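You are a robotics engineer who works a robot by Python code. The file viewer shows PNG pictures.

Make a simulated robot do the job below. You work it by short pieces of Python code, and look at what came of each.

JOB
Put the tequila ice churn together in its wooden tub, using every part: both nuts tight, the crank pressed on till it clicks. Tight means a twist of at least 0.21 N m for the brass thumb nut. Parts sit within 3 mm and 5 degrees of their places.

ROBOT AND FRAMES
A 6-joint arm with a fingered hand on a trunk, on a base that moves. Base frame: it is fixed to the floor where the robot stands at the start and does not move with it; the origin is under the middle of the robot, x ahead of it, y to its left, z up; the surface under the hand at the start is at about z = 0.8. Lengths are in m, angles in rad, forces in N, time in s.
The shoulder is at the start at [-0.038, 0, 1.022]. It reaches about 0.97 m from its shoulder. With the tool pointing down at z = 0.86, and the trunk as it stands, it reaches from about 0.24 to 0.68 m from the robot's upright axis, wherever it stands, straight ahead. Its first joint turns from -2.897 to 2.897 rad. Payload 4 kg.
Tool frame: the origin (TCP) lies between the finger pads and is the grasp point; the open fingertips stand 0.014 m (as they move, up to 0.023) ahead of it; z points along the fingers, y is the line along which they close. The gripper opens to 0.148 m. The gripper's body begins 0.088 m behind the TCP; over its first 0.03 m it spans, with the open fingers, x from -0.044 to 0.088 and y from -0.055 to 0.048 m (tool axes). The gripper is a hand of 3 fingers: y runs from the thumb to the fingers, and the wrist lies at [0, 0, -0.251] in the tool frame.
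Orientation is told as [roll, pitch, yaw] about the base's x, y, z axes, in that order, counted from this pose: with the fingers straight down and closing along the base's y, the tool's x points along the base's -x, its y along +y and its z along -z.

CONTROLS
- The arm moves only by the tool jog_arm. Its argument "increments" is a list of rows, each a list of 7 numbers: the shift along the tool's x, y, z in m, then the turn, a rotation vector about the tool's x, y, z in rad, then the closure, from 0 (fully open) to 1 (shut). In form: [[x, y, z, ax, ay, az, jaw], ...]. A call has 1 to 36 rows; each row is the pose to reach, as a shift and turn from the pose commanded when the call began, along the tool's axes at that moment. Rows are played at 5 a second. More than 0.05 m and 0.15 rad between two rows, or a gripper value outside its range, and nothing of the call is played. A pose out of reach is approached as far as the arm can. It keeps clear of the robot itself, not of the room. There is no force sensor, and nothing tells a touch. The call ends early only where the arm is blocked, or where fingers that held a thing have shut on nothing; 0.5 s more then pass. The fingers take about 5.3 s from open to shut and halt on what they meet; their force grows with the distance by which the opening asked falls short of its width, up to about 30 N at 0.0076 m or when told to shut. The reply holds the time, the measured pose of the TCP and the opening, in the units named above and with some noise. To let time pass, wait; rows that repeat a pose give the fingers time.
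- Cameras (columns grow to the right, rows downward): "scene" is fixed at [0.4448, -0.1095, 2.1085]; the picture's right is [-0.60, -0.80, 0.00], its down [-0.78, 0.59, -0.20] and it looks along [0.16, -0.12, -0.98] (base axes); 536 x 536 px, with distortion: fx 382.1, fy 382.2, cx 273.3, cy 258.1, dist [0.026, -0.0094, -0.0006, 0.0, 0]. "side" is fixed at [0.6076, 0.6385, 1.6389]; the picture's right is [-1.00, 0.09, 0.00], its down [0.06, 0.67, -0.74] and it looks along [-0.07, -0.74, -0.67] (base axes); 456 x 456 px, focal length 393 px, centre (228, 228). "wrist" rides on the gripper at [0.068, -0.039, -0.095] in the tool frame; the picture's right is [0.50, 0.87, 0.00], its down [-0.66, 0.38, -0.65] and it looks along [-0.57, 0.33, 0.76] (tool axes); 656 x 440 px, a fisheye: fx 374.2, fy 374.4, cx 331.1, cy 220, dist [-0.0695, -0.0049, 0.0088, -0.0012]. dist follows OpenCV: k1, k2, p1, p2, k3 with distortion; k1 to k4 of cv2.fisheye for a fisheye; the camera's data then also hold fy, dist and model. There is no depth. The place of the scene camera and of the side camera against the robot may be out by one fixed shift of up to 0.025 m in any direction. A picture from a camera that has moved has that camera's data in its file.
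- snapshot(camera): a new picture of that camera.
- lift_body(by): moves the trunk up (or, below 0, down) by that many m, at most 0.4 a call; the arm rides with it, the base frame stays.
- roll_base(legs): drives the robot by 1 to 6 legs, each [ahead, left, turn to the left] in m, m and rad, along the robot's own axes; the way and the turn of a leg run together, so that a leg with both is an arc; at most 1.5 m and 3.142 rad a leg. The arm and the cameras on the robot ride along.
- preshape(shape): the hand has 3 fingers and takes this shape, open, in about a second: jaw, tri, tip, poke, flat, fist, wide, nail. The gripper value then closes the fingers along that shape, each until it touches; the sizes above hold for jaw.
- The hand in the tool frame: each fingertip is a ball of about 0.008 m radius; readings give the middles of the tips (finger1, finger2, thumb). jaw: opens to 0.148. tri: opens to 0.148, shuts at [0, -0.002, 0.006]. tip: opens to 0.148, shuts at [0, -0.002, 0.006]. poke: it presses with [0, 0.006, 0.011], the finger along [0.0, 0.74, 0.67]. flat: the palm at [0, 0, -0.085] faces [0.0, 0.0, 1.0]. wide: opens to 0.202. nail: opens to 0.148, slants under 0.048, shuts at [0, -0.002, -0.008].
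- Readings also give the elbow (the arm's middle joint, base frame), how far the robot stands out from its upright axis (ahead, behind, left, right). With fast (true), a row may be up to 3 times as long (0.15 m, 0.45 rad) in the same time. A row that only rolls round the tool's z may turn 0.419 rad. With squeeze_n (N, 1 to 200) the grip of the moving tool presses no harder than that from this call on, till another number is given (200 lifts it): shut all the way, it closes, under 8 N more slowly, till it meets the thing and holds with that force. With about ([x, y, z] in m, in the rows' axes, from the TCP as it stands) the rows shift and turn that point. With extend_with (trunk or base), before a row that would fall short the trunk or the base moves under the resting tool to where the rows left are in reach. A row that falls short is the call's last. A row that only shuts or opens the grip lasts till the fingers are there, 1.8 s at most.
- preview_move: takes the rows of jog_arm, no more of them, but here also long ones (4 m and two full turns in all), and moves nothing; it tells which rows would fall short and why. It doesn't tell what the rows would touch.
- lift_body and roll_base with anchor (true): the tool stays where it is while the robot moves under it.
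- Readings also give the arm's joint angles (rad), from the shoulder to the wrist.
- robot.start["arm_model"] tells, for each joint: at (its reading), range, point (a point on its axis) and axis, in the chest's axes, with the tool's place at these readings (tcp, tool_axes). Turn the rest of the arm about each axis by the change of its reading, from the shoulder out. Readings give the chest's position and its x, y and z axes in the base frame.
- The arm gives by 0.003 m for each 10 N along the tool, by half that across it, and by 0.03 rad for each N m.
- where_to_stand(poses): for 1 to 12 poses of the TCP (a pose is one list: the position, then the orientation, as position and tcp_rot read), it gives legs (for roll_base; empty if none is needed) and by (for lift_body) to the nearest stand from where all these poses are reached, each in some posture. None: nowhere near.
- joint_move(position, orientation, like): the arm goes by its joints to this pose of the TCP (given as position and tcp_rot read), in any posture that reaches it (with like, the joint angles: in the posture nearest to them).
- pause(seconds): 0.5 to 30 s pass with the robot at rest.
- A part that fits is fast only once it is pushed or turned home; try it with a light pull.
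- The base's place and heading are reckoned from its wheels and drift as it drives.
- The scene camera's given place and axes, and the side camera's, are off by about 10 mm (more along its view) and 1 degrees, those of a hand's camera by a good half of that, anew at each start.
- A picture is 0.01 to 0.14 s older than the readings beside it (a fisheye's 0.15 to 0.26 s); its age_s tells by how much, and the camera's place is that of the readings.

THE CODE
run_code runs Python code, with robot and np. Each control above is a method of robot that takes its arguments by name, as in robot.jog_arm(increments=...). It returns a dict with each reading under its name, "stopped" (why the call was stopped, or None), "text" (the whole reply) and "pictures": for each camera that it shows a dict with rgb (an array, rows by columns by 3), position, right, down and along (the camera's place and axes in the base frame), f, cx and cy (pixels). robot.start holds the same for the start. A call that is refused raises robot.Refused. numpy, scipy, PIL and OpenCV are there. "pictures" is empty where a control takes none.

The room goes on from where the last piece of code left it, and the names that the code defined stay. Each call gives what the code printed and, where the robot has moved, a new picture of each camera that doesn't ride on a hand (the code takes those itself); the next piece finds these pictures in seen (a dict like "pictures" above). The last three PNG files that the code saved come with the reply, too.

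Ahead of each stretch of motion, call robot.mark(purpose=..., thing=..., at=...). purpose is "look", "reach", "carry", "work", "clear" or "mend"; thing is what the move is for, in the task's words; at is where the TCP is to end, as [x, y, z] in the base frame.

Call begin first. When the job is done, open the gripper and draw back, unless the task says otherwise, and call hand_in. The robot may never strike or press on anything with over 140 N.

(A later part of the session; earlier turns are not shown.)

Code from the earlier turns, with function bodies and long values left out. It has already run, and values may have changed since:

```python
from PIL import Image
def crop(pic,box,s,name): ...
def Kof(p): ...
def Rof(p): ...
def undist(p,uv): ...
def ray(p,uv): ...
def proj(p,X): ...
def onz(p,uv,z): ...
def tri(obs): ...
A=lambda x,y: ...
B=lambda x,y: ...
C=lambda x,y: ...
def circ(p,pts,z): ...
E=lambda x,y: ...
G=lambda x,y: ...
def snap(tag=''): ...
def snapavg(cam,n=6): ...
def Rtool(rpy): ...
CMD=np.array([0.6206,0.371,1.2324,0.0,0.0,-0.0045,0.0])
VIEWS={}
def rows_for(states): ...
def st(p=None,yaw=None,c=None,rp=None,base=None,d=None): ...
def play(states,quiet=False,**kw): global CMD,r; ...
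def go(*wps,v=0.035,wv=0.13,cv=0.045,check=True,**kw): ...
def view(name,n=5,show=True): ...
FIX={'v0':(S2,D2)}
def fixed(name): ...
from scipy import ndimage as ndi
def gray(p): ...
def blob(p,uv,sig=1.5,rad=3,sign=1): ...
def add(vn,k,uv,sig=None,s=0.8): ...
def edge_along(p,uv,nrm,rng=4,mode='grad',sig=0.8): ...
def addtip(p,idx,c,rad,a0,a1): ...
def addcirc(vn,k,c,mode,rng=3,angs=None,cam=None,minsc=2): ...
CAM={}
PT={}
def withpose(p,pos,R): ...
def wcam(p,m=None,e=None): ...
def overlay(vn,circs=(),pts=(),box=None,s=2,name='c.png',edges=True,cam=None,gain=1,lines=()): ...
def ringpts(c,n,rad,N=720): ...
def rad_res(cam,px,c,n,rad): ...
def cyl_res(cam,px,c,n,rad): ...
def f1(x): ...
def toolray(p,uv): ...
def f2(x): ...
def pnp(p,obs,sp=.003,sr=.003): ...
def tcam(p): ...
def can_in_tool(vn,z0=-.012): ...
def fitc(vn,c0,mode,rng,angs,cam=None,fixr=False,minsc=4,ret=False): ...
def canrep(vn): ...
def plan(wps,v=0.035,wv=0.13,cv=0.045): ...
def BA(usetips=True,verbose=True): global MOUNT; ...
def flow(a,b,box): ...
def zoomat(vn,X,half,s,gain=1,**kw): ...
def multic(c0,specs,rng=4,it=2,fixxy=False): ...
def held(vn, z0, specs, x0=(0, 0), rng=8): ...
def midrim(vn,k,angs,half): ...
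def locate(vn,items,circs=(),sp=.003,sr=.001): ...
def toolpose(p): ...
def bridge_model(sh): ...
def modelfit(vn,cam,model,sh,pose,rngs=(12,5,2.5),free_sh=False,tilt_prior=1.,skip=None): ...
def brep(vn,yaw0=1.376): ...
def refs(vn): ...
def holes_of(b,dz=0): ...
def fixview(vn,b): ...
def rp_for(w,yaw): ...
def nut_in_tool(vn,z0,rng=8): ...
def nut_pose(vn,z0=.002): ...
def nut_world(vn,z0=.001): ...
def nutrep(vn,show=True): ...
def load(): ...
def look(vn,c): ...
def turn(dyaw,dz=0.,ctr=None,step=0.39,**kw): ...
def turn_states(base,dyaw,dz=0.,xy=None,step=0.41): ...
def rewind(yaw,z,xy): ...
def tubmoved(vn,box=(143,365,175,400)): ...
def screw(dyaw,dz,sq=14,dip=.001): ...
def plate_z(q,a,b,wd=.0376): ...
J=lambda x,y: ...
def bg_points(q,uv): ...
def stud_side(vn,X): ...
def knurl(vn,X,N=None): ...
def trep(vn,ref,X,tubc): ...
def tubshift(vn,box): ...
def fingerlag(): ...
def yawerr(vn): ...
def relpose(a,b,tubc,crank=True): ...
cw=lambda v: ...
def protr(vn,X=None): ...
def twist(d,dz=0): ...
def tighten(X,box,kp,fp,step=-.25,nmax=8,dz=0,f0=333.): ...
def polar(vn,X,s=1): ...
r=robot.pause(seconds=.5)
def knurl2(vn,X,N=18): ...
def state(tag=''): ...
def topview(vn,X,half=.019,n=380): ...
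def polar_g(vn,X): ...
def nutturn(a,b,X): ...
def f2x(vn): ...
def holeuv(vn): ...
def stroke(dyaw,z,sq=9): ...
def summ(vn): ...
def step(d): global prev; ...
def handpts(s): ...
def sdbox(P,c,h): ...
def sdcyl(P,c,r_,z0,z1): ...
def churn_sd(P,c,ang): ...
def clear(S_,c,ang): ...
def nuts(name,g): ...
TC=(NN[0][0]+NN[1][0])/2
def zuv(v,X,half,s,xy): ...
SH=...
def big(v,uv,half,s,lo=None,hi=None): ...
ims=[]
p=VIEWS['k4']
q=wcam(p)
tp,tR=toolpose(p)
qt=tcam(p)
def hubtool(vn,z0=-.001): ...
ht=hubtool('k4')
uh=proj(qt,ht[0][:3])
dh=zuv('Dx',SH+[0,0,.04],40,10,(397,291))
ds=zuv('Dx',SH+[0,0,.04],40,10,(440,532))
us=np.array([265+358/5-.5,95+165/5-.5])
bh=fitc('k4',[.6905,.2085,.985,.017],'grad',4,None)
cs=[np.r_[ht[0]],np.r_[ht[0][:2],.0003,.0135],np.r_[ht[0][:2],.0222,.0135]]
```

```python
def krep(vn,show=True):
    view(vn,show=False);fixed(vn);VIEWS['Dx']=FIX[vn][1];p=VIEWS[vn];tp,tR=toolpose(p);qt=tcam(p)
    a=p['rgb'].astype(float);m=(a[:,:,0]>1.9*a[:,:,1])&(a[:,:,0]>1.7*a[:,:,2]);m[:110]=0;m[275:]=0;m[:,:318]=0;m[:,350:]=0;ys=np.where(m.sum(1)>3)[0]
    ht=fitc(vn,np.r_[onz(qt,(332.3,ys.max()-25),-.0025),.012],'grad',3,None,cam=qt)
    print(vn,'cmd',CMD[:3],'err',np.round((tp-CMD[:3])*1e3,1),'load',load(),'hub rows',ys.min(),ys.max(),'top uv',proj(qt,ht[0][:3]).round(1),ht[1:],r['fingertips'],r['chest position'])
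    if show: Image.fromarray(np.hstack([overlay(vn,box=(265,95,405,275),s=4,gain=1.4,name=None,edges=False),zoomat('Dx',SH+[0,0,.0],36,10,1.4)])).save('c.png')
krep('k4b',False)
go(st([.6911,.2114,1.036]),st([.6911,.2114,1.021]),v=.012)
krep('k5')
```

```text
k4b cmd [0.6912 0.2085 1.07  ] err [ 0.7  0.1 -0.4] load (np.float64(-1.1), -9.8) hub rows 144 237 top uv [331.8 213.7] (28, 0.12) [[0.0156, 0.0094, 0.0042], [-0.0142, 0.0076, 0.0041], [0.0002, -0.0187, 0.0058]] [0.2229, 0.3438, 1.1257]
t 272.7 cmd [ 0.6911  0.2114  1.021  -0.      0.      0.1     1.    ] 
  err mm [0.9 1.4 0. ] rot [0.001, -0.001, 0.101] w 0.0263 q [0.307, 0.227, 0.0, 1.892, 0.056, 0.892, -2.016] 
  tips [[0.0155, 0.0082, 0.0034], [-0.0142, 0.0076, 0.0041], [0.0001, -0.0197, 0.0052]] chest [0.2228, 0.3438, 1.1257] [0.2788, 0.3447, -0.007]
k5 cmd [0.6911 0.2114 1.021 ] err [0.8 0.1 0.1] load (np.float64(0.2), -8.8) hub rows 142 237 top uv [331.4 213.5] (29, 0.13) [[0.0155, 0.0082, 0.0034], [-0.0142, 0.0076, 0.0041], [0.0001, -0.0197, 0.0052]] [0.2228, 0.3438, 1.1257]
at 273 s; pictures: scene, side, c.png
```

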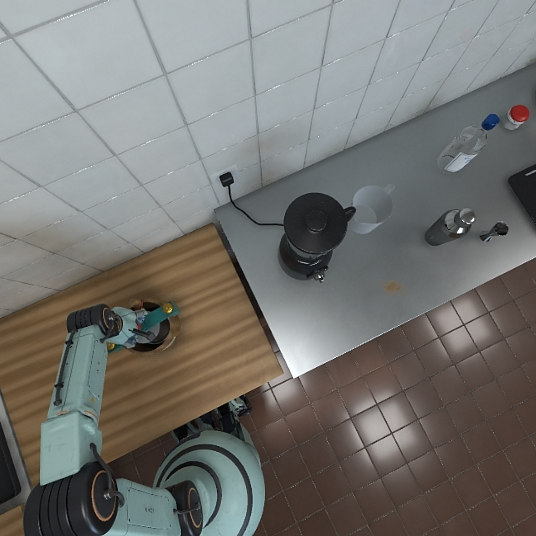

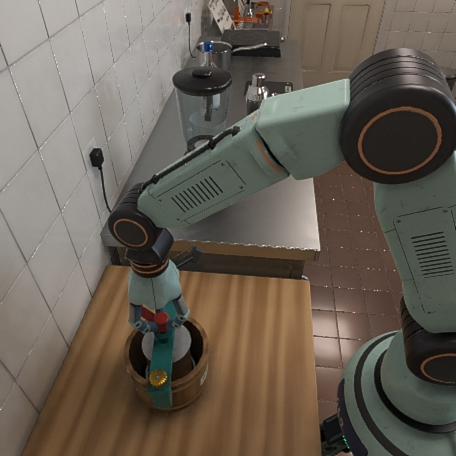

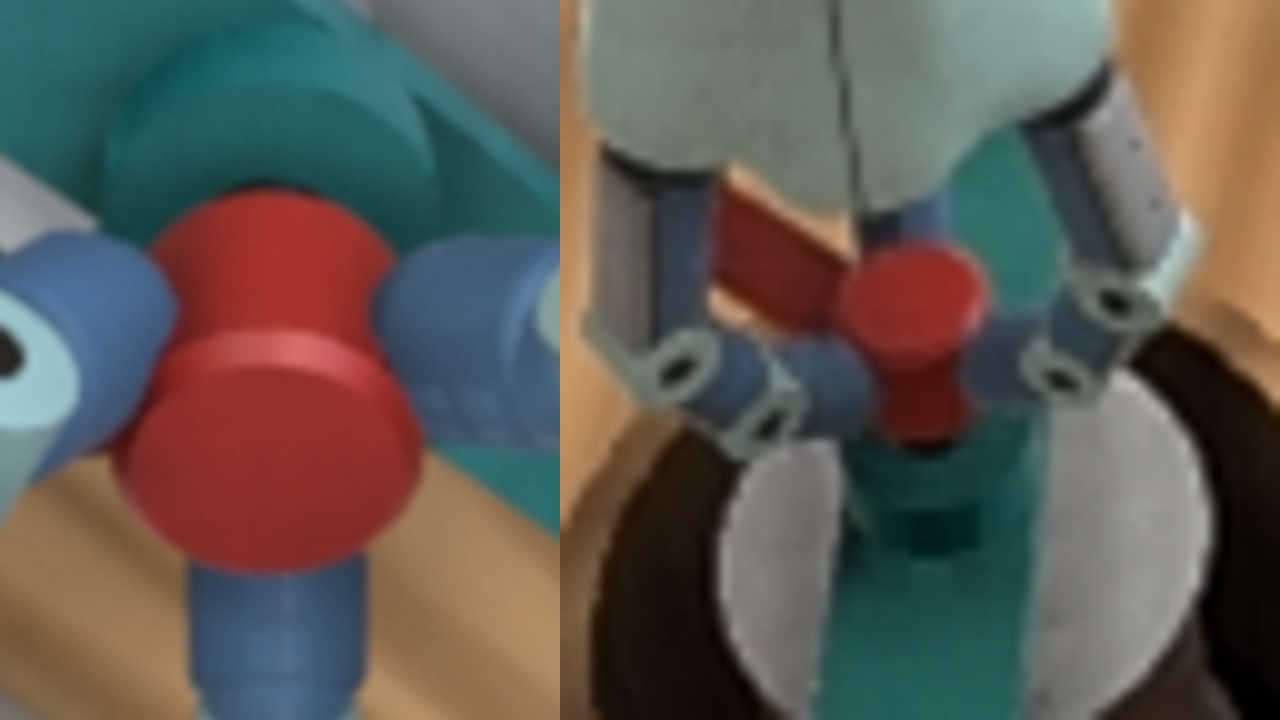

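```python
robot.mark(purpose='work',thing='crank',at=[.6911,.2114,1.007])
go(st([.6911,.2114,1.010]),v=.005)
krep('k6')
```

```text
t 274.3 cmd [ 0.6911  0.2114  1.01   -0.      0.      0.1     1.    ] 
  err mm [ 1.4 -1.7  0.4] rot [0.001, -0.001, 0.101] w 0.0262 q [0.307, 0.244, 0.0, 1.904, 0.058, 0.864, -2.018] 
  tips [[0.0155, 0.0082, 0.0034], [-0.0142, 0.0076, 0.0041], [0.0001, -0.0197, 0.0052]] chest [0.2228, 0.3438, 1.1257] [0.2788, 0.3447, -0.007]
k6 cmd [0.6911 0.2114 1.01  ] err [ 0.8 -0.6 -0.1] load (np.float64(-0.3), -8.8) hub rows 144 237 top uv [331.4 213.6] (27, 0.11) [[0.0155, 0.0082, 0.0034], [-0.0142, 0.0076, 0.0041], [0.0001, -0.0197, 0.0052]] [0.2228, 0.3438, 1.1257]
at 274 s; pictures: scene, side, c.png
```

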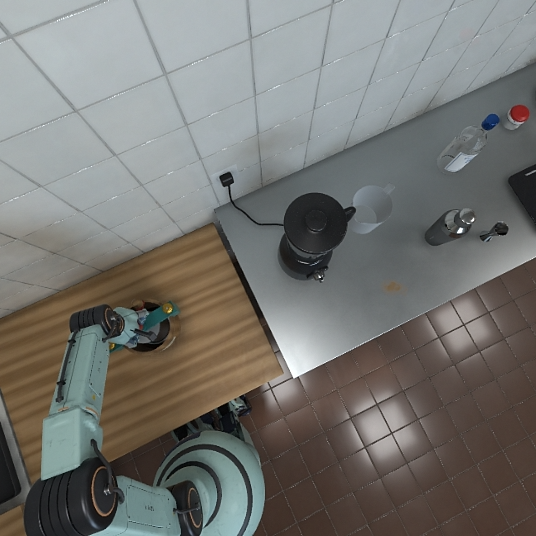

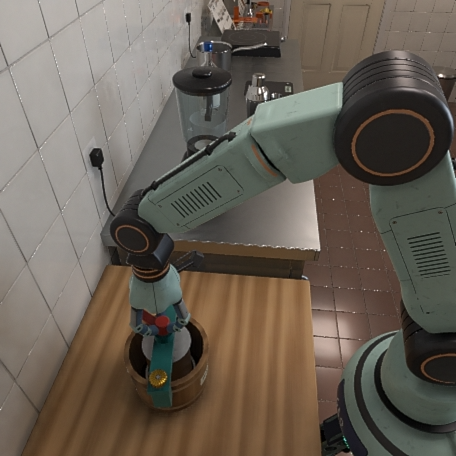

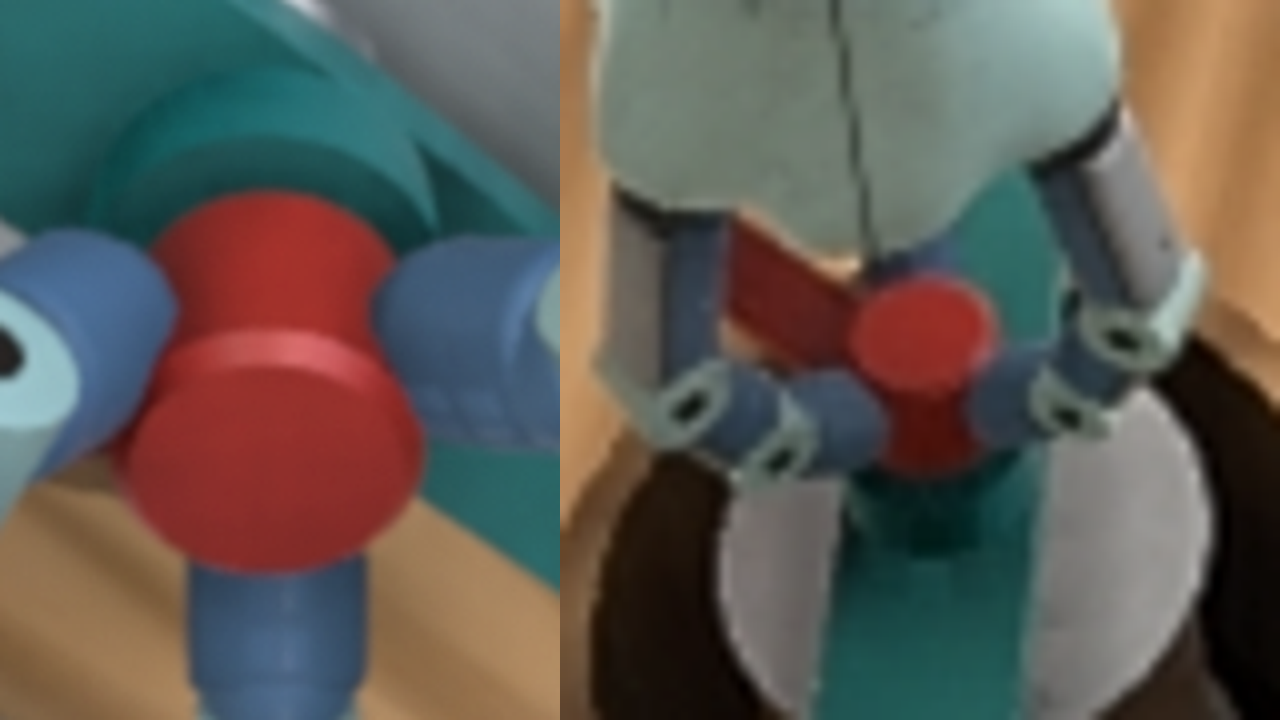

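```python
def zmove(z,n=3):
    z0=CMD[2];play([st(np.r_[CMD[:2],z0+(z-z0)*f]) for f in list(np.arange(1,n+1)/n)+[1]],quiet=True)
zmove(1.005,2);krep('k7')
```

```text
k7 cmd [0.6911 0.2114 1.005 ] err [ 1.  -0.6  1. ] load (np.float64(2.1), -3.8) hub rows 144 237 top uv [331.7 214. ] (27, 0.1) [[0.0158, 0.0083, 0.0041], [-0.0142, 0.0076, 0.0041], [0.0001, -0.0197, 0.0052]] [0.2223, 0.3437, 1.1257]
at 275 s; pictures: scene, side, c.png
```

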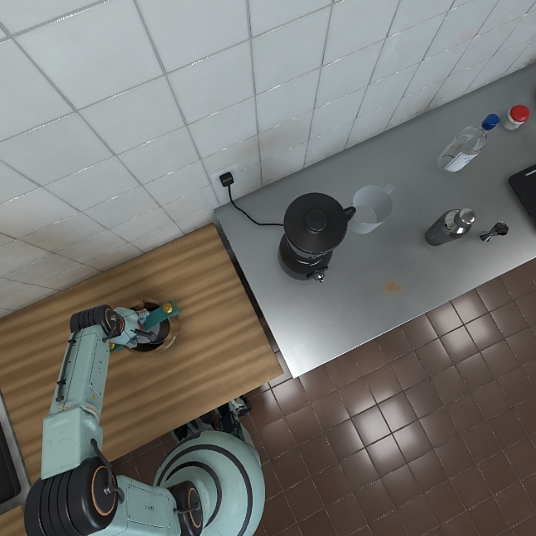

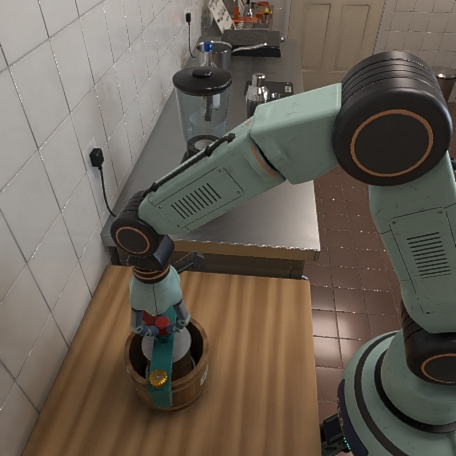

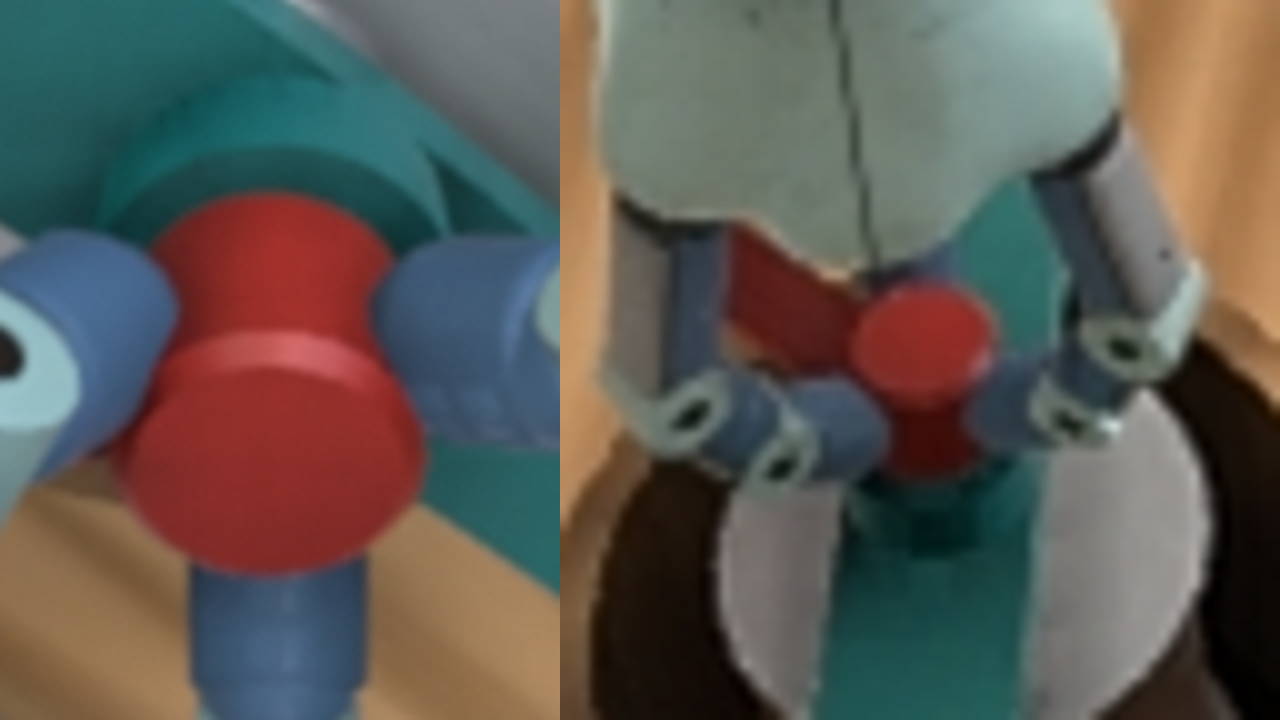

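```python
def pmove(P,n=3):
    P0=CMD[:3].copy();play([st(P0+(np.array(P)-P0)*f) for f in list(np.arange(1,n+1)/n)+[1]],quiet=True)
def gap(vn):
    a=VIEWS[vn]['rgb'].astype(float);g=a[:,330:337,1].mean(1);rr=a[:,330:337,0].mean(1);ys=np.arange(120,150,.05)
    G=ndi.map_coordinates(ndi.gaussian_filter1d(g,.8,order=1),[ys],order=3);R_=ndi.map_coordinates(ndi.gaussian_filter1d(rr,.8,order=1),[ys],order=3)
    yr=ys[R_.argmax()];k=ys<yr-4;return round(ys[k][G[k].argmin()],2),round(yr,2),round(yr-ys[k][G[k].argmin()],2)
pmove([.6906,.212,.999]);krep('k8');print([gap(v) for v in('k6','k7','k8')])
```

```text
k8 cmd [0.6906 0.212  0.999 ] err [ 0.8 -0.7  3.1] load (np.float64(6.8), 4.2) hub rows 144 238 top uv [331.6 214.6] (27, 0.14) [[0.0157, 0.0079, 0.0048], [-0.0142, 0.0076, 0.0041], [0.0006, -0.0191, 0.0038]] [0.2215, 0.3452, 1.1249]
[(np.float64(128.4), np.float64(142.35), np.float64(13.95)), (np.float64(131.1), np.float64(142.75), np.float64(11.65)), (np.float64(132.05), np.float64(143.1), np.float64(11.05))]
at 276 s; pictures: scene, side, c.png
```

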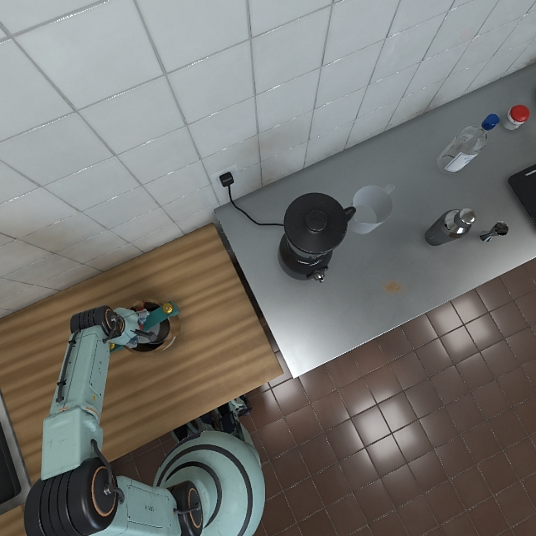

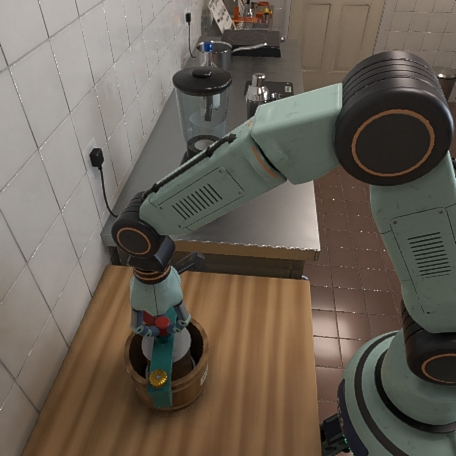

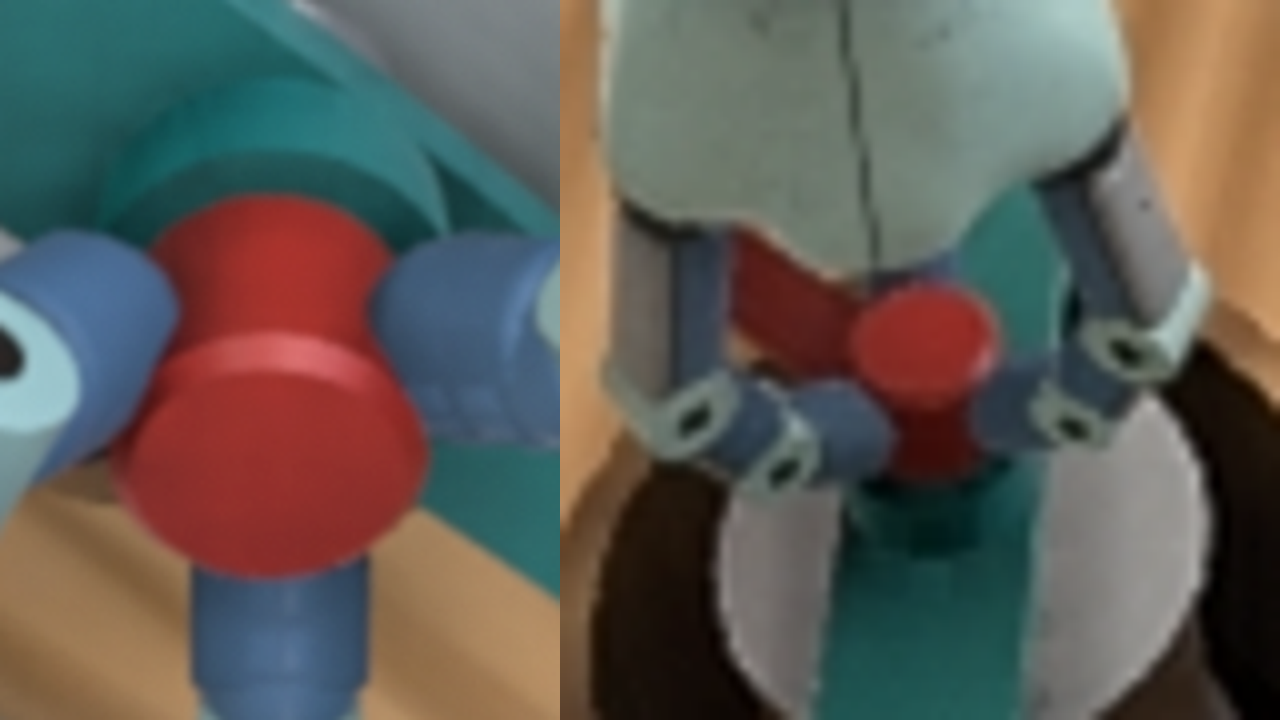

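```python
pmove([.6904,.2122,.992]);krep('k9');print([gap(v) for v in('k7','k8','k9')])
```

```text
k9 cmd [0.6904 0.2122 0.992 ] err [ 0.5 -1.   5.4] load (np.float64(12.2), 9.2) hub rows 147 242 top uv [331.  218.2] (28, 0.13) [[0.0146, 0.0091, 0.0025], [-0.0127, 0.0089, 0.0042], [0.0006, -0.0191, 0.0038]] [0.221, 0.3455, 1.1248]
[(np.float64(131.1), np.float64(142.75), np.float64(11.65)), (np.float64(132.05), np.float64(143.1), np.float64(11.05)), (np.float64(135.55), np.float64(145.7), np.float64(10.15))]
at 277 s; pictures: scene, side, c.png
```

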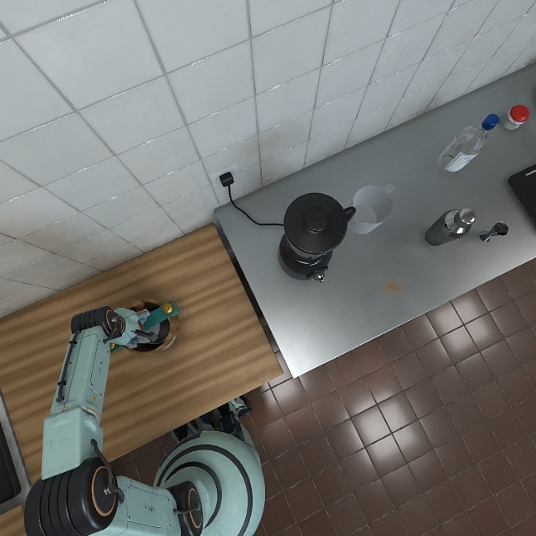

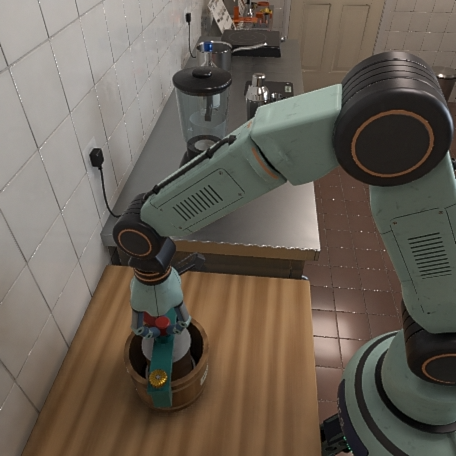

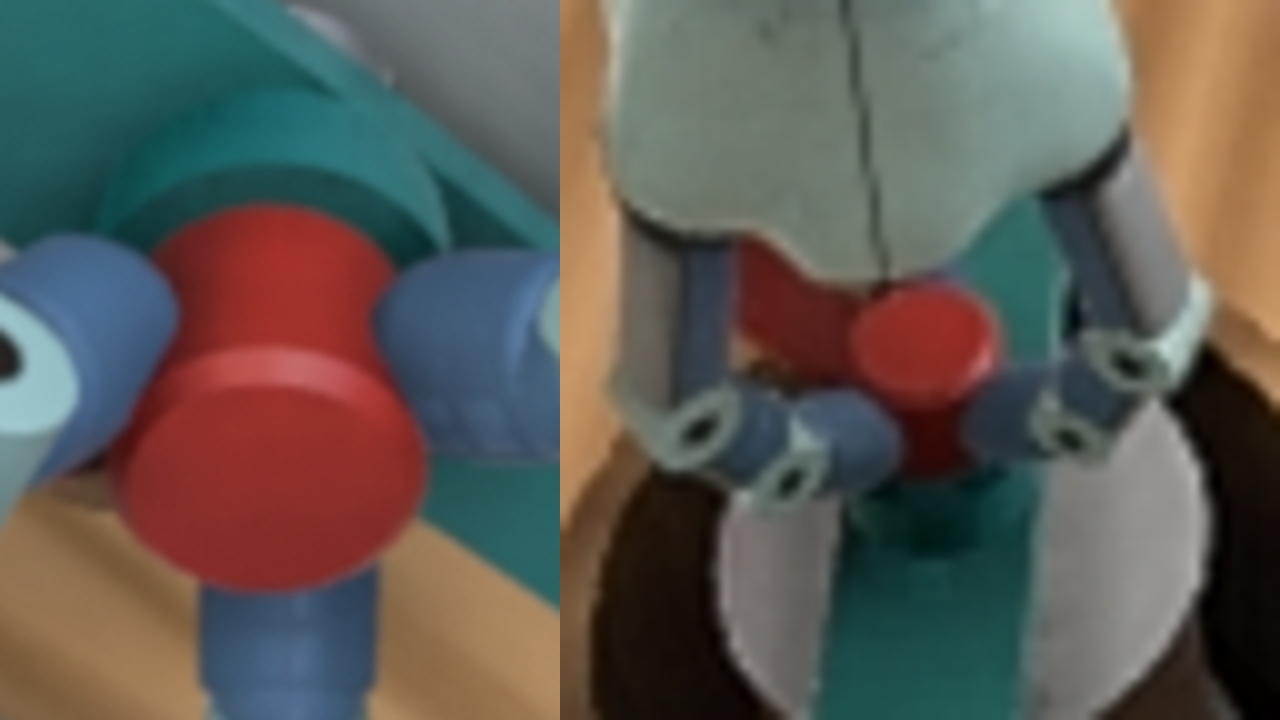

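```python
p=VIEWS['k4'];q=wcam(p)
b=fitc('k4',[.6912,.2102,.984,.018],[1,-1.,0],3,None);print(b)
for md in('grad','up','down'): print(md,fitc('k4',[.6912,.2102,.984,.018],md,3,None))
for v in('k7','k9'):
    qt=tcam(VIEWS[v]);g=gap(v)
    for zb in(.0215,.0195):
        E=onz(qt,(333.3,g[1]),zb);d=ray(qt,(333.3,g[0]));o=qt['position'];a=np.array([.866,-.5,0])
        for dr in(.004,.0045):
            t=(E@a+dr-o@a)/(d@a);print(v,zb,dr,'gap mm',round(((o+d*t)[2]-zb)*1e3,2))
Image.fromarray(np.hstack([overlay('v10',s=1,gain=1.2,name=None,edges=False),overlay('v14',s=1,gain=1.2,name=None,edges=False)])).save('c.png')
ims=[]
for v in ['v1','v2','v3','v4','v8','v9','v10','v11']:
    q=wcam(VIEWS[v]);X=np.array([.5192,.2487,.88]);print(v,proj(q,X).round(),np.linalg.norm(q['position']-X).round(2))
VIEWS['Dx']=VIEWS['D4'];X=np.array([.5192,.2487,.88])
Image.fromarray(np.hstack([zoomat('Dx',X,45,8,1.4,pts=[[.5192,.2487,z] for z in np.r_[.8:.985:.02]]),zoomat('v11',X,90,4,1.4,pts=[[.5192,.2487,z] for z in np.r_[.8:.985:.02]])])).save('d.png')
```

```text
(array([0.6915, 0.2115, 0.984 , 0.0198]), 10, 0.06)
grad (array([0.6924, 0.2112, 0.984 , 0.0189]), 30, 0.1)
up (array([0.6924, 0.211 , 0.984 , 0.0188]), 14, 0.07)
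down (array([0.6923, 0.2112, 0.984 , 0.019 ]), 15, 0.11)
k7 0.0215 0.004 gap mm 2.01
k7 0.0215 0.0045 gap mm 1.05
k7 0.0195 0.004 gap mm 1.86
k7 0.0195 0.0045 gap mm 0.89
k9 0.0215 0.004 gap mm 0.82
k9 0.0215 0.0045 gap mm -0.12
k9 0.0195 0.004 gap mm 0.69
k9 0.0195 0.0045 gap mm -0.25
v1 [149.  10.] 0.42
v2 [-12.  50.] 0.4
v3 [-96. 104.] 0.36
v4 [-57. 128.] 0.45
v8 [ 71. -17.] 0.21
v9 [29. -6.] 0.19
v10 [139. -18.] 0.28
v11 [332.  77.] 0.26
at 277 s; pictures: c.png, d.png
```

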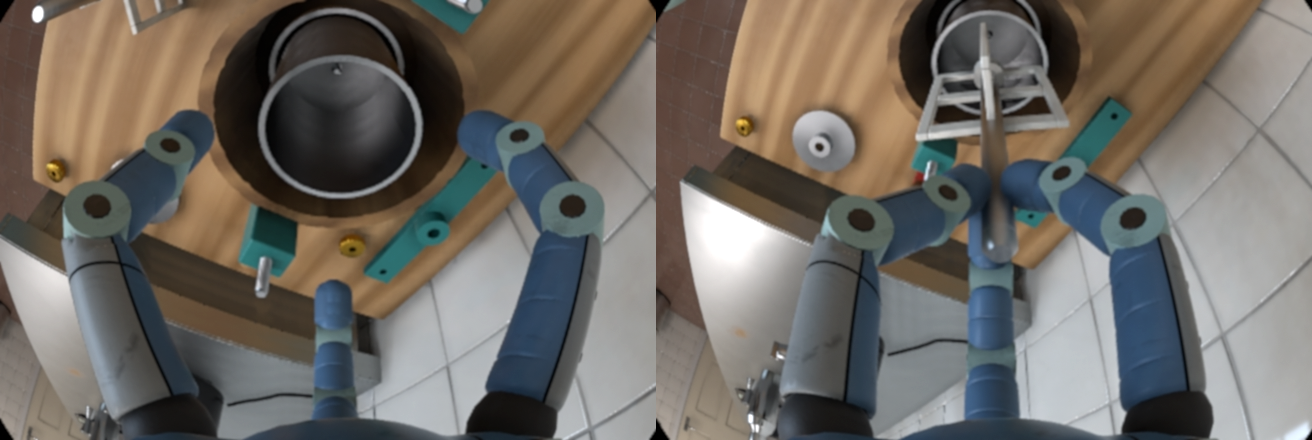

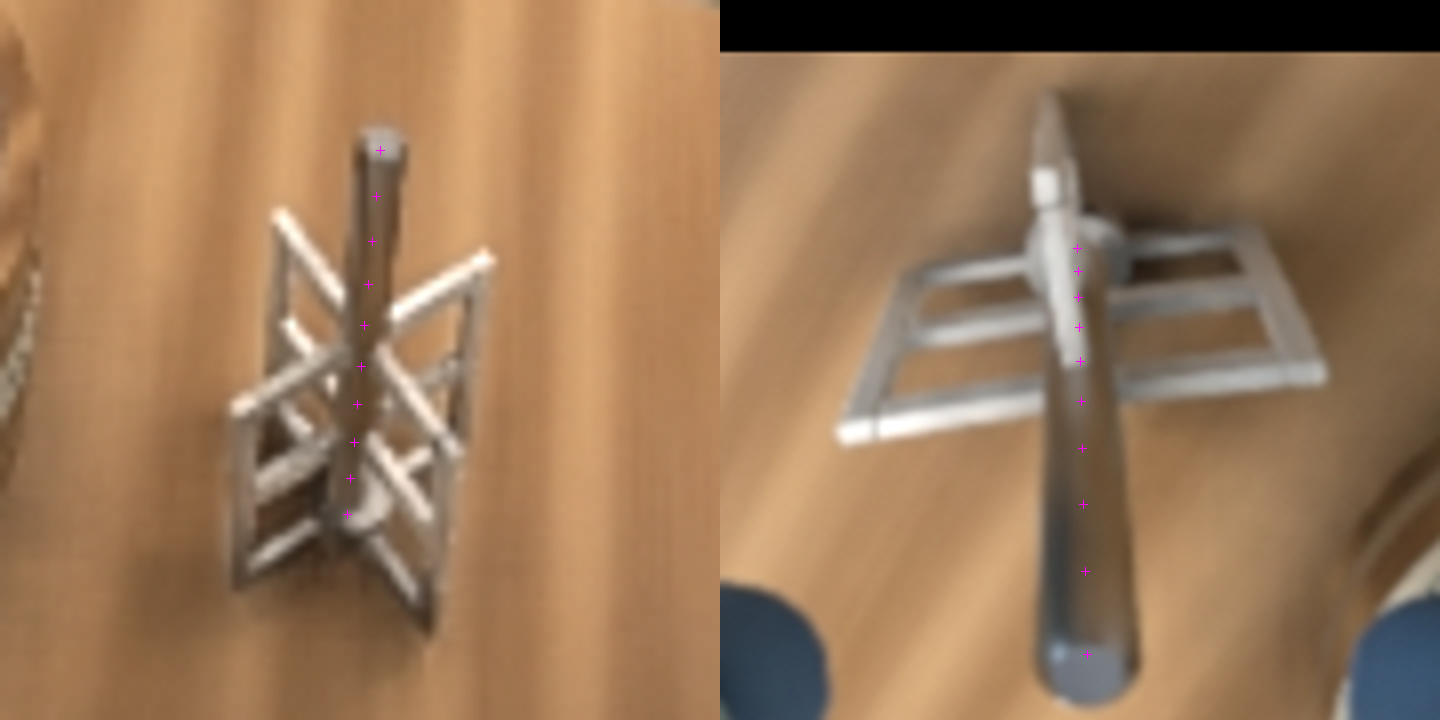

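```python
robot.mark(purpose='work',thing='crank',at=[.6909,.2117,1.0085])
pmove([.6909,.2117,1.0085],4);krep('k10');print([gap(v) for v in('k6','k7','k9','k10')])
```

```text
k10 cmd [0.6909 0.2117 1.0085] err [ 0.3 -0.7  0.3] load (np.float64(0.5), -0.8) hub rows 146 241 top uv [331.  217.6] (29, 0.16) [[0.0146, 0.0091, 0.0025], [-0.0127, 0.0089, 0.0042], [-0.0007, -0.0199, 0.0037]] [0.222, 0.3457, 1.1265]
[(np.float64(128.4), np.float64(142.35), np.float64(13.95)), (np.float64(131.1), np.float64(142.75), np.float64(11.65)), (np.float64(135.55), np.float64(145.7), np.float64(10.15)), (np.float64(132.25), np.float64(144.9), np.float64(12.65))]
at 278 s; pictures: scene, side, c.png
```

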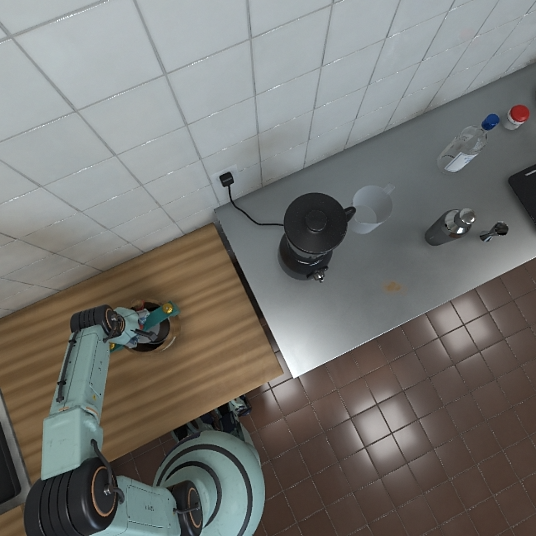

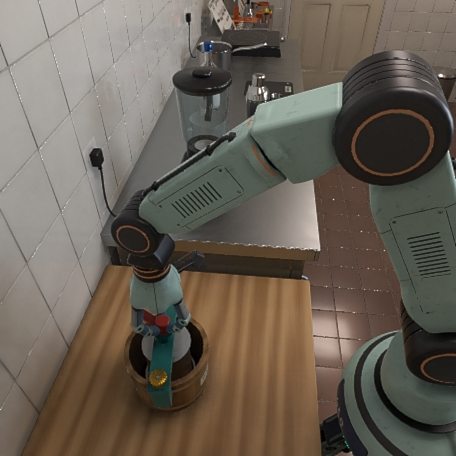

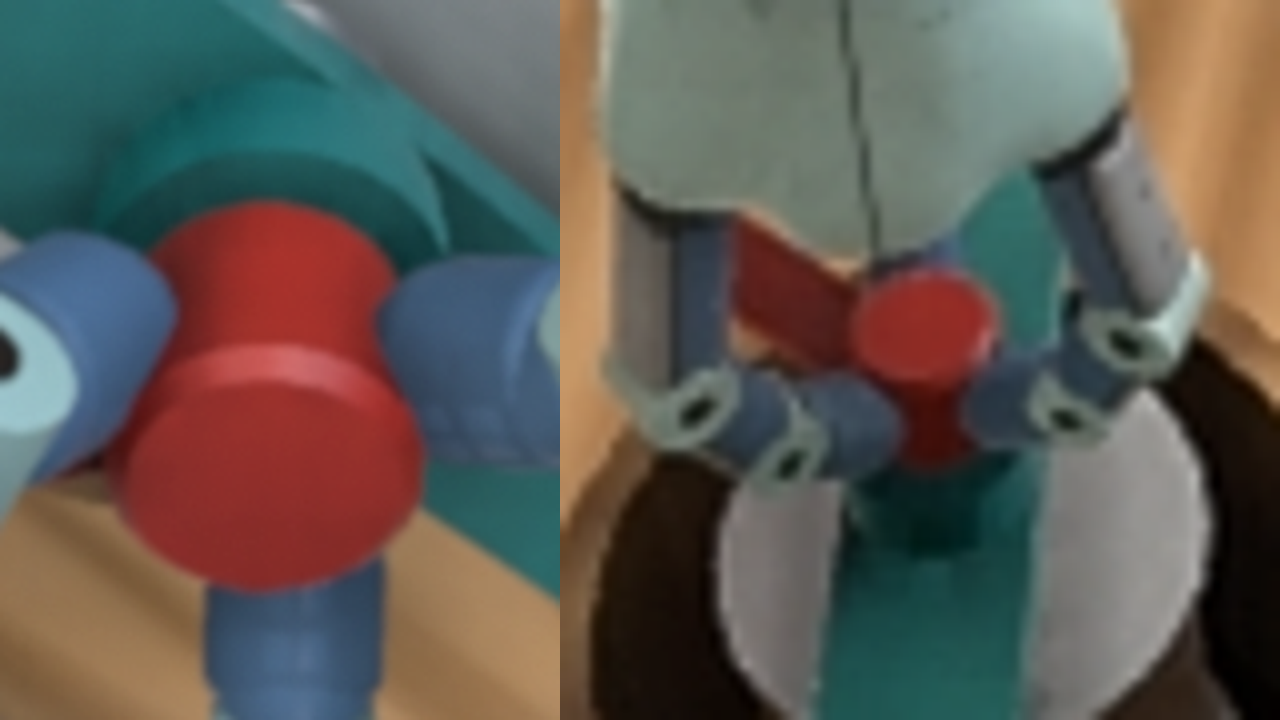

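```python
C0=np.array([.6814,.1979,.821])
ims=[zoomat('v10',C0,16,14,1.8,pts=[C0,C0+[0,0,.01]]),zoomat('v9',C0,20,11,1.8)[:440,:440],zoomat('v14',C0,16,14,1.6)]
ims=[np.array(Image.fromarray(i).resize((448,448))) for i in ims]
q=wcam(VIEWS['v11']);VIEWS['Dx']=VIEWS['D4'];X=np.array([.5192,.2487,.88])
for a,b in(((838-720,437),(275,212)),((1327-720,372),(460,452)),((1045-720,180),(490,258))):
    T=tri([zuv('v11',X,90,4,a),zuv('Dx',X,45,8,b)]);print(T,np.hypot(*(T[0][:2]-X[:2])))
row2=[overlay('v19',box=(220,0,444,224),s=2,gain=1.6,name=None,edges=False),overlay('p0',box=(500,260,656,416),s=3,gain=1.8,name=None,edges=False)[:448,:448],overlay('v14',box=(260,0,410,150),s=3,gain=1.4,name=None,edges=False)[:448,:448]]
Image.fromarray(np.vstack([np.hstack(ims),np.hstack(row2)])).save('c.png')
for v in('k5','k6','k7','k8','k9','k10'):
    a=FIX[v][1]['rgb'].astype(float);u=proj(CAM['D'],[.6905,.2095,VIEWS[v]['cmd'][2]*0+1.012]).round().astype(int);b=a[u[1]-12:u[1]+9,u[0]-9:u[0]+10];w=np.clip((b[:,:,0]-b[:,:,1]-70)/25,0,1);Y,X_=np.mgrid[:21,:19]
    print(v,(w*X_).sum()/w.sum(),(w*Y).sum()/w.sum(),w.sum(),relpose('k6',v,TC[:2]))
```

```text
(array([0.5069, 0.1886, 0.8319]), [[23.5, 20.6], [11.5, 4.6]]) 0.06137361793025003
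(array([0.5201, 0.3066, 0.9833]), [[-6.6, -45.7], [-5.6, -9.6]]) 0.05790536356922928
(array([0.5003, 0.3031, 1.0178]), [[12.3, 14.2], [2.9, 1.6]]) 0.057560988614531274
k5 10.909090909090908 6.661157024793386 4.840000000000001 [ 0.9 -0.4  0.3 -0.3  0.2  0. ]
k6 10.672955974842766 9.855345911949685 6.36 [0. 0. 0. 0. 0. 0.]
k7 10.920634920634921 10.0 2.52 [ 0.9 -0.8  2.9 -1.7 -0.9 -0.7]
k8 10.663043478260871 10.358695652173916 3.6799999999999997 [ 1.6 -1.3  7.8 -4.7 -3.4 -1.9]
k9 11.146067415730338 10.202247191011235 3.56 [ 0.9 -0.3  6.   1.4  0.5 -6.7]
k10 10.776470588235293 9.141176470588235 3.4000000000000004 [ 0.4 -1.1 -0.6 -2.2 -1.   0.2]
at 278 s; pictures: c.png
```

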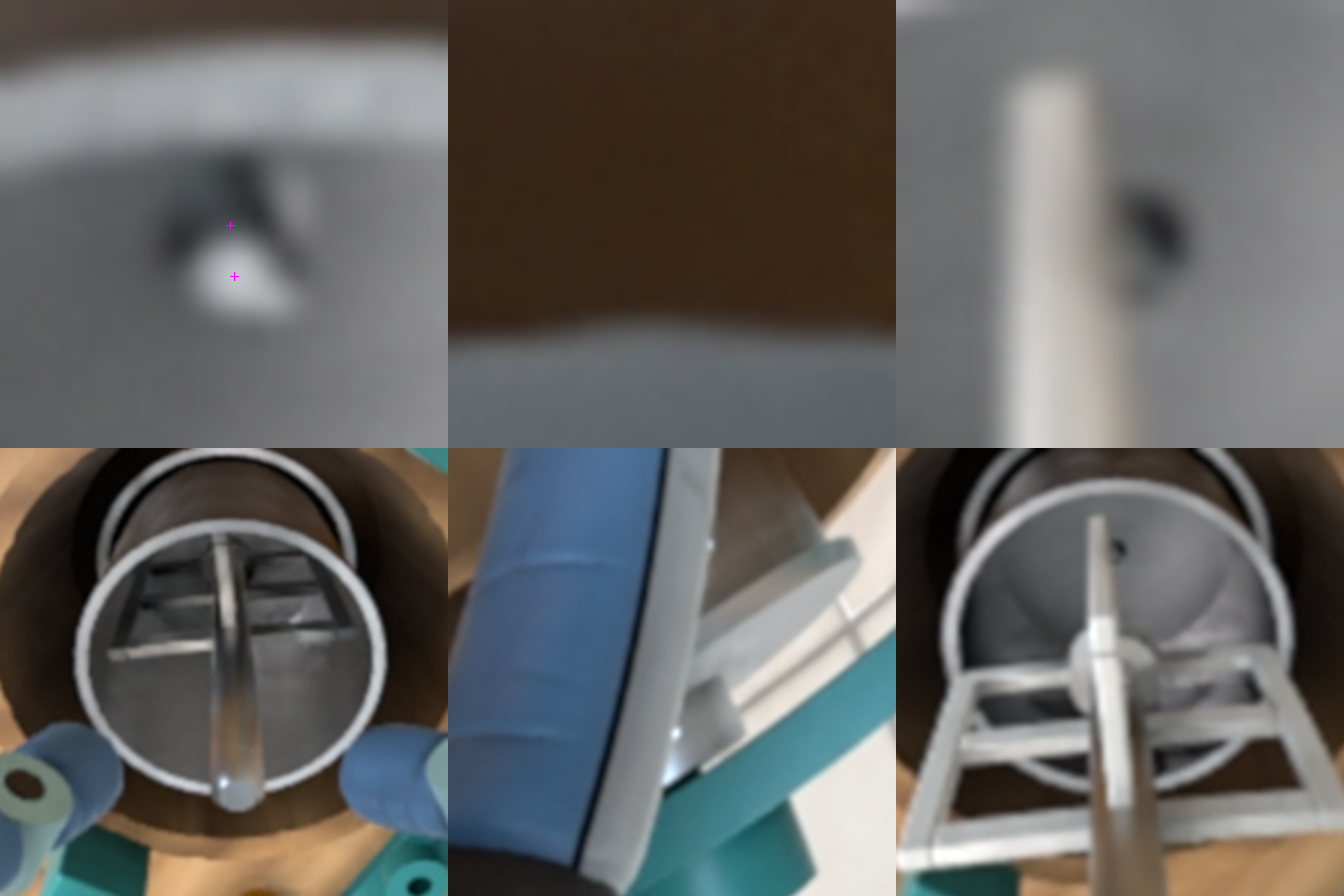

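```python
pmove([.6909,.2117,1.0125],2);krep('k11');print([gap(v) for v in('k6','k9','k10','k11')],relpose('k6','k11',TC[:2]),relpose('k10','k11',TC[:2]))
```

```text
k11 cmd [0.6909 0.2117 1.0125] err [ 0.3 -0.4 -0. ] load (np.float64(-0.2), 0.2) hub rows 146 241 top uv [330.9 217.6] (27, 0.14) [[0.0146, 0.0091, 0.0025], [-0.0127, 0.0089, 0.0042], [-0.0007, -0.0199, 0.0037]] [0.2219, 0.3456, 1.1265]
[(np.float64(128.4), np.float64(142.35), np.float64(13.95)), (np.float64(135.55), np.float64(145.7), np.float64(10.15)), (np.float64(132.25), np.float64(144.9), np.float64(12.65)), (np.float64(129.85), np.float64(144.9), np.float64(15.05))] [ 0.2 -1.2 -2.  -2.3 -1.1 -0.1] [-0.2 -0.1 -1.3 -0.1  0.  -0.2]
at 279 s; pictures: scene, side, c.png
```

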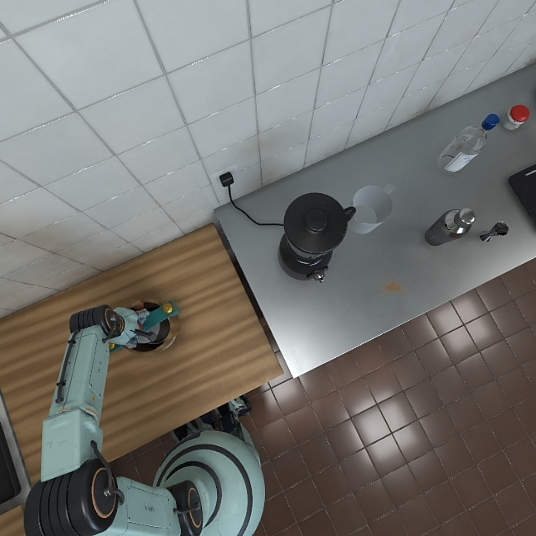

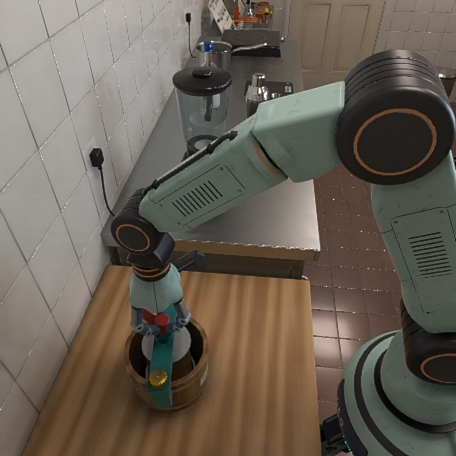

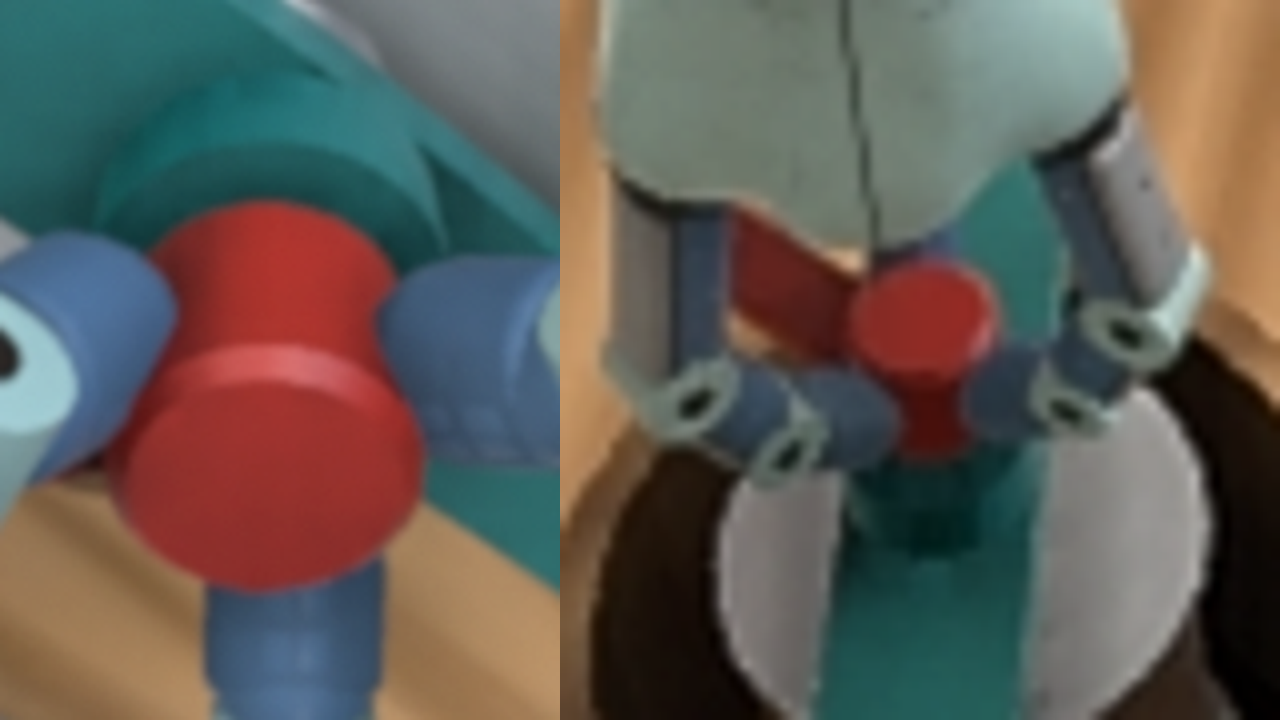

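```python
def lidflow(v):
    VIEWS['Dr']=FIX['k11'][1];VIEWS['Dx']=FIX[v][1]
    return flow('Dr','Dx',(172,345,193,366)),flow('Dr','Dx',(140,342,154,363))
pmove([.6909,.2117,1.0245],4);krep('k12');print(relpose('k11','k12',TC[:2]),lidflow('k12'),lidflow('k9'),lidflow('k4'))
```

```text
k12 cmd [0.6909 0.2117 1.0245] err [ 0.6 -0.5  0.1] load (np.float64(0.0), 3.2) hub rows 145 241 top uv [330.9 217.3] (28, 0.21) [[0.0146, 0.0091, 0.0025], [-0.0127, 0.0089, 0.0042], [-0.0007, -0.0199, 0.0037]] [0.2216, 0.3457, 1.1265]
[ 1.3  0.5 -0.2  1.   0.8  0.3] ((array([-0.13, -0.07]), 0.997), (array([-0.16, -0.25]), 0.997)) ((array([0.01, 0.01]), 0.998), (array([-0.08,  0.08]), 0.996)) ((array([0.02, 0.07]), 0.997), (array([ 0.07, -0.75]), 0.995))
at 280 s; pictures: scene, side, c.png
```

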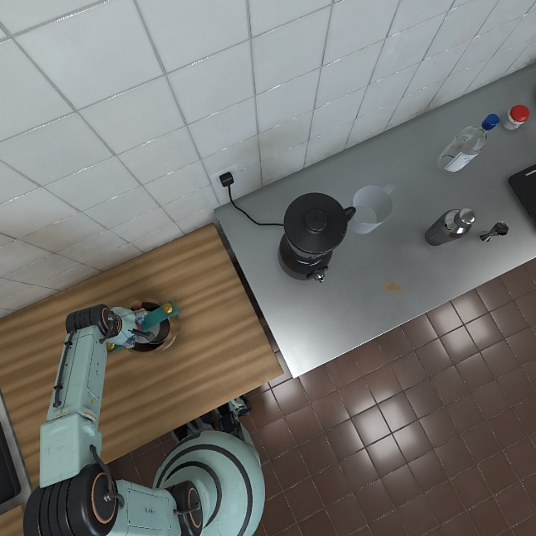

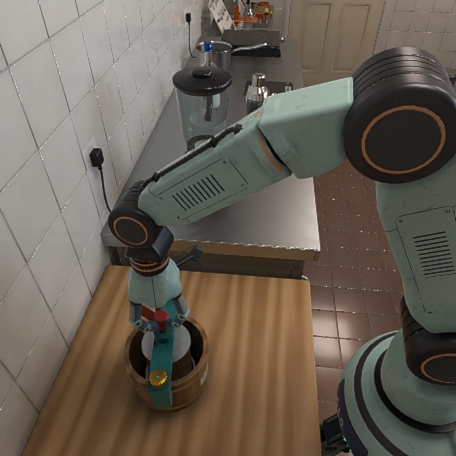

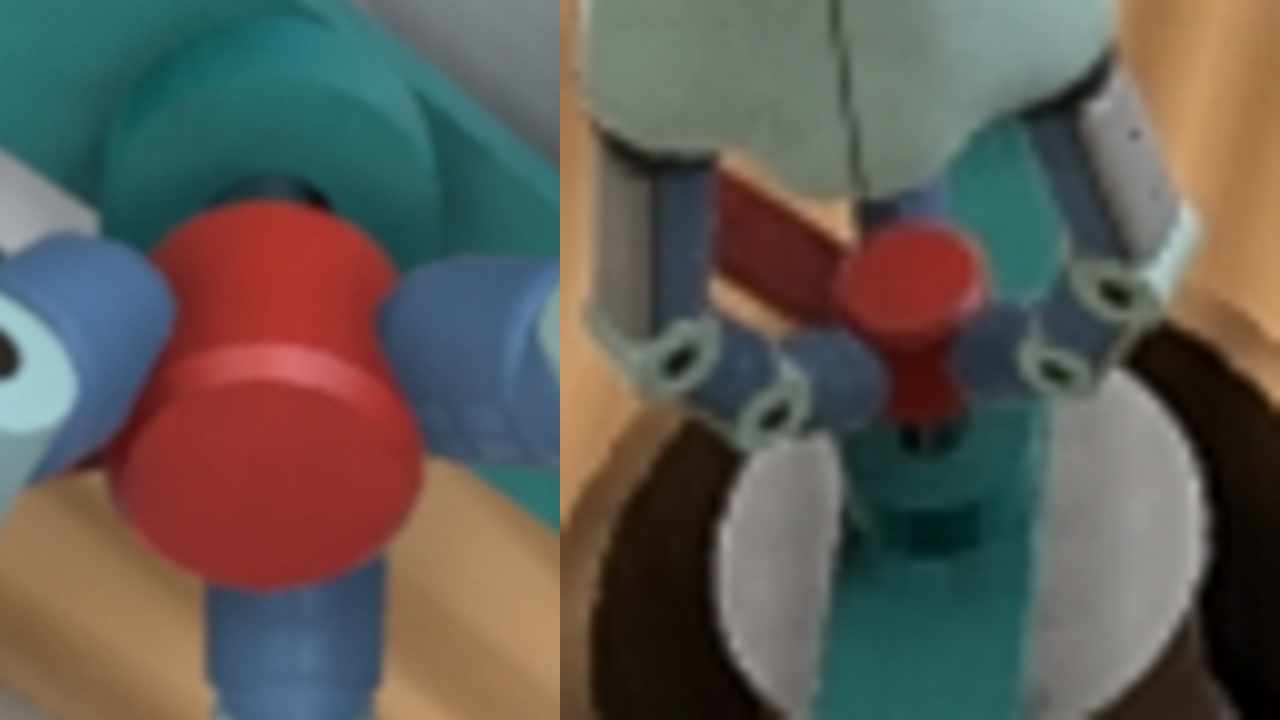

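```python
pmove([.6903,.2116,1.0295],2);krep('k13');print(relpose('k11','k13',TC[:2]),lidflow('k13'))
```

```text
k13 cmd [0.6903 0.2116 1.0295] err [ 0.6 -0.2  0. ] load (np.float64(-0.0), 1.2) hub rows 146 241 top uv [330.8 217.3] (29, 0.2) [[0.0146, 0.0091, 0.0025], [-0.0127, 0.0089, 0.0042], [-0.0007, -0.0199, 0.0037]] [0.2218, 0.3457, 1.1265]
[1.4 0.6 0.4 1.8 1.6 0.2] ((array([-0.14, -0.09]), 0.997), (array([-0.17, -0.29]), 0.997))
at 281 s; pictures: scene, side, c.png
```

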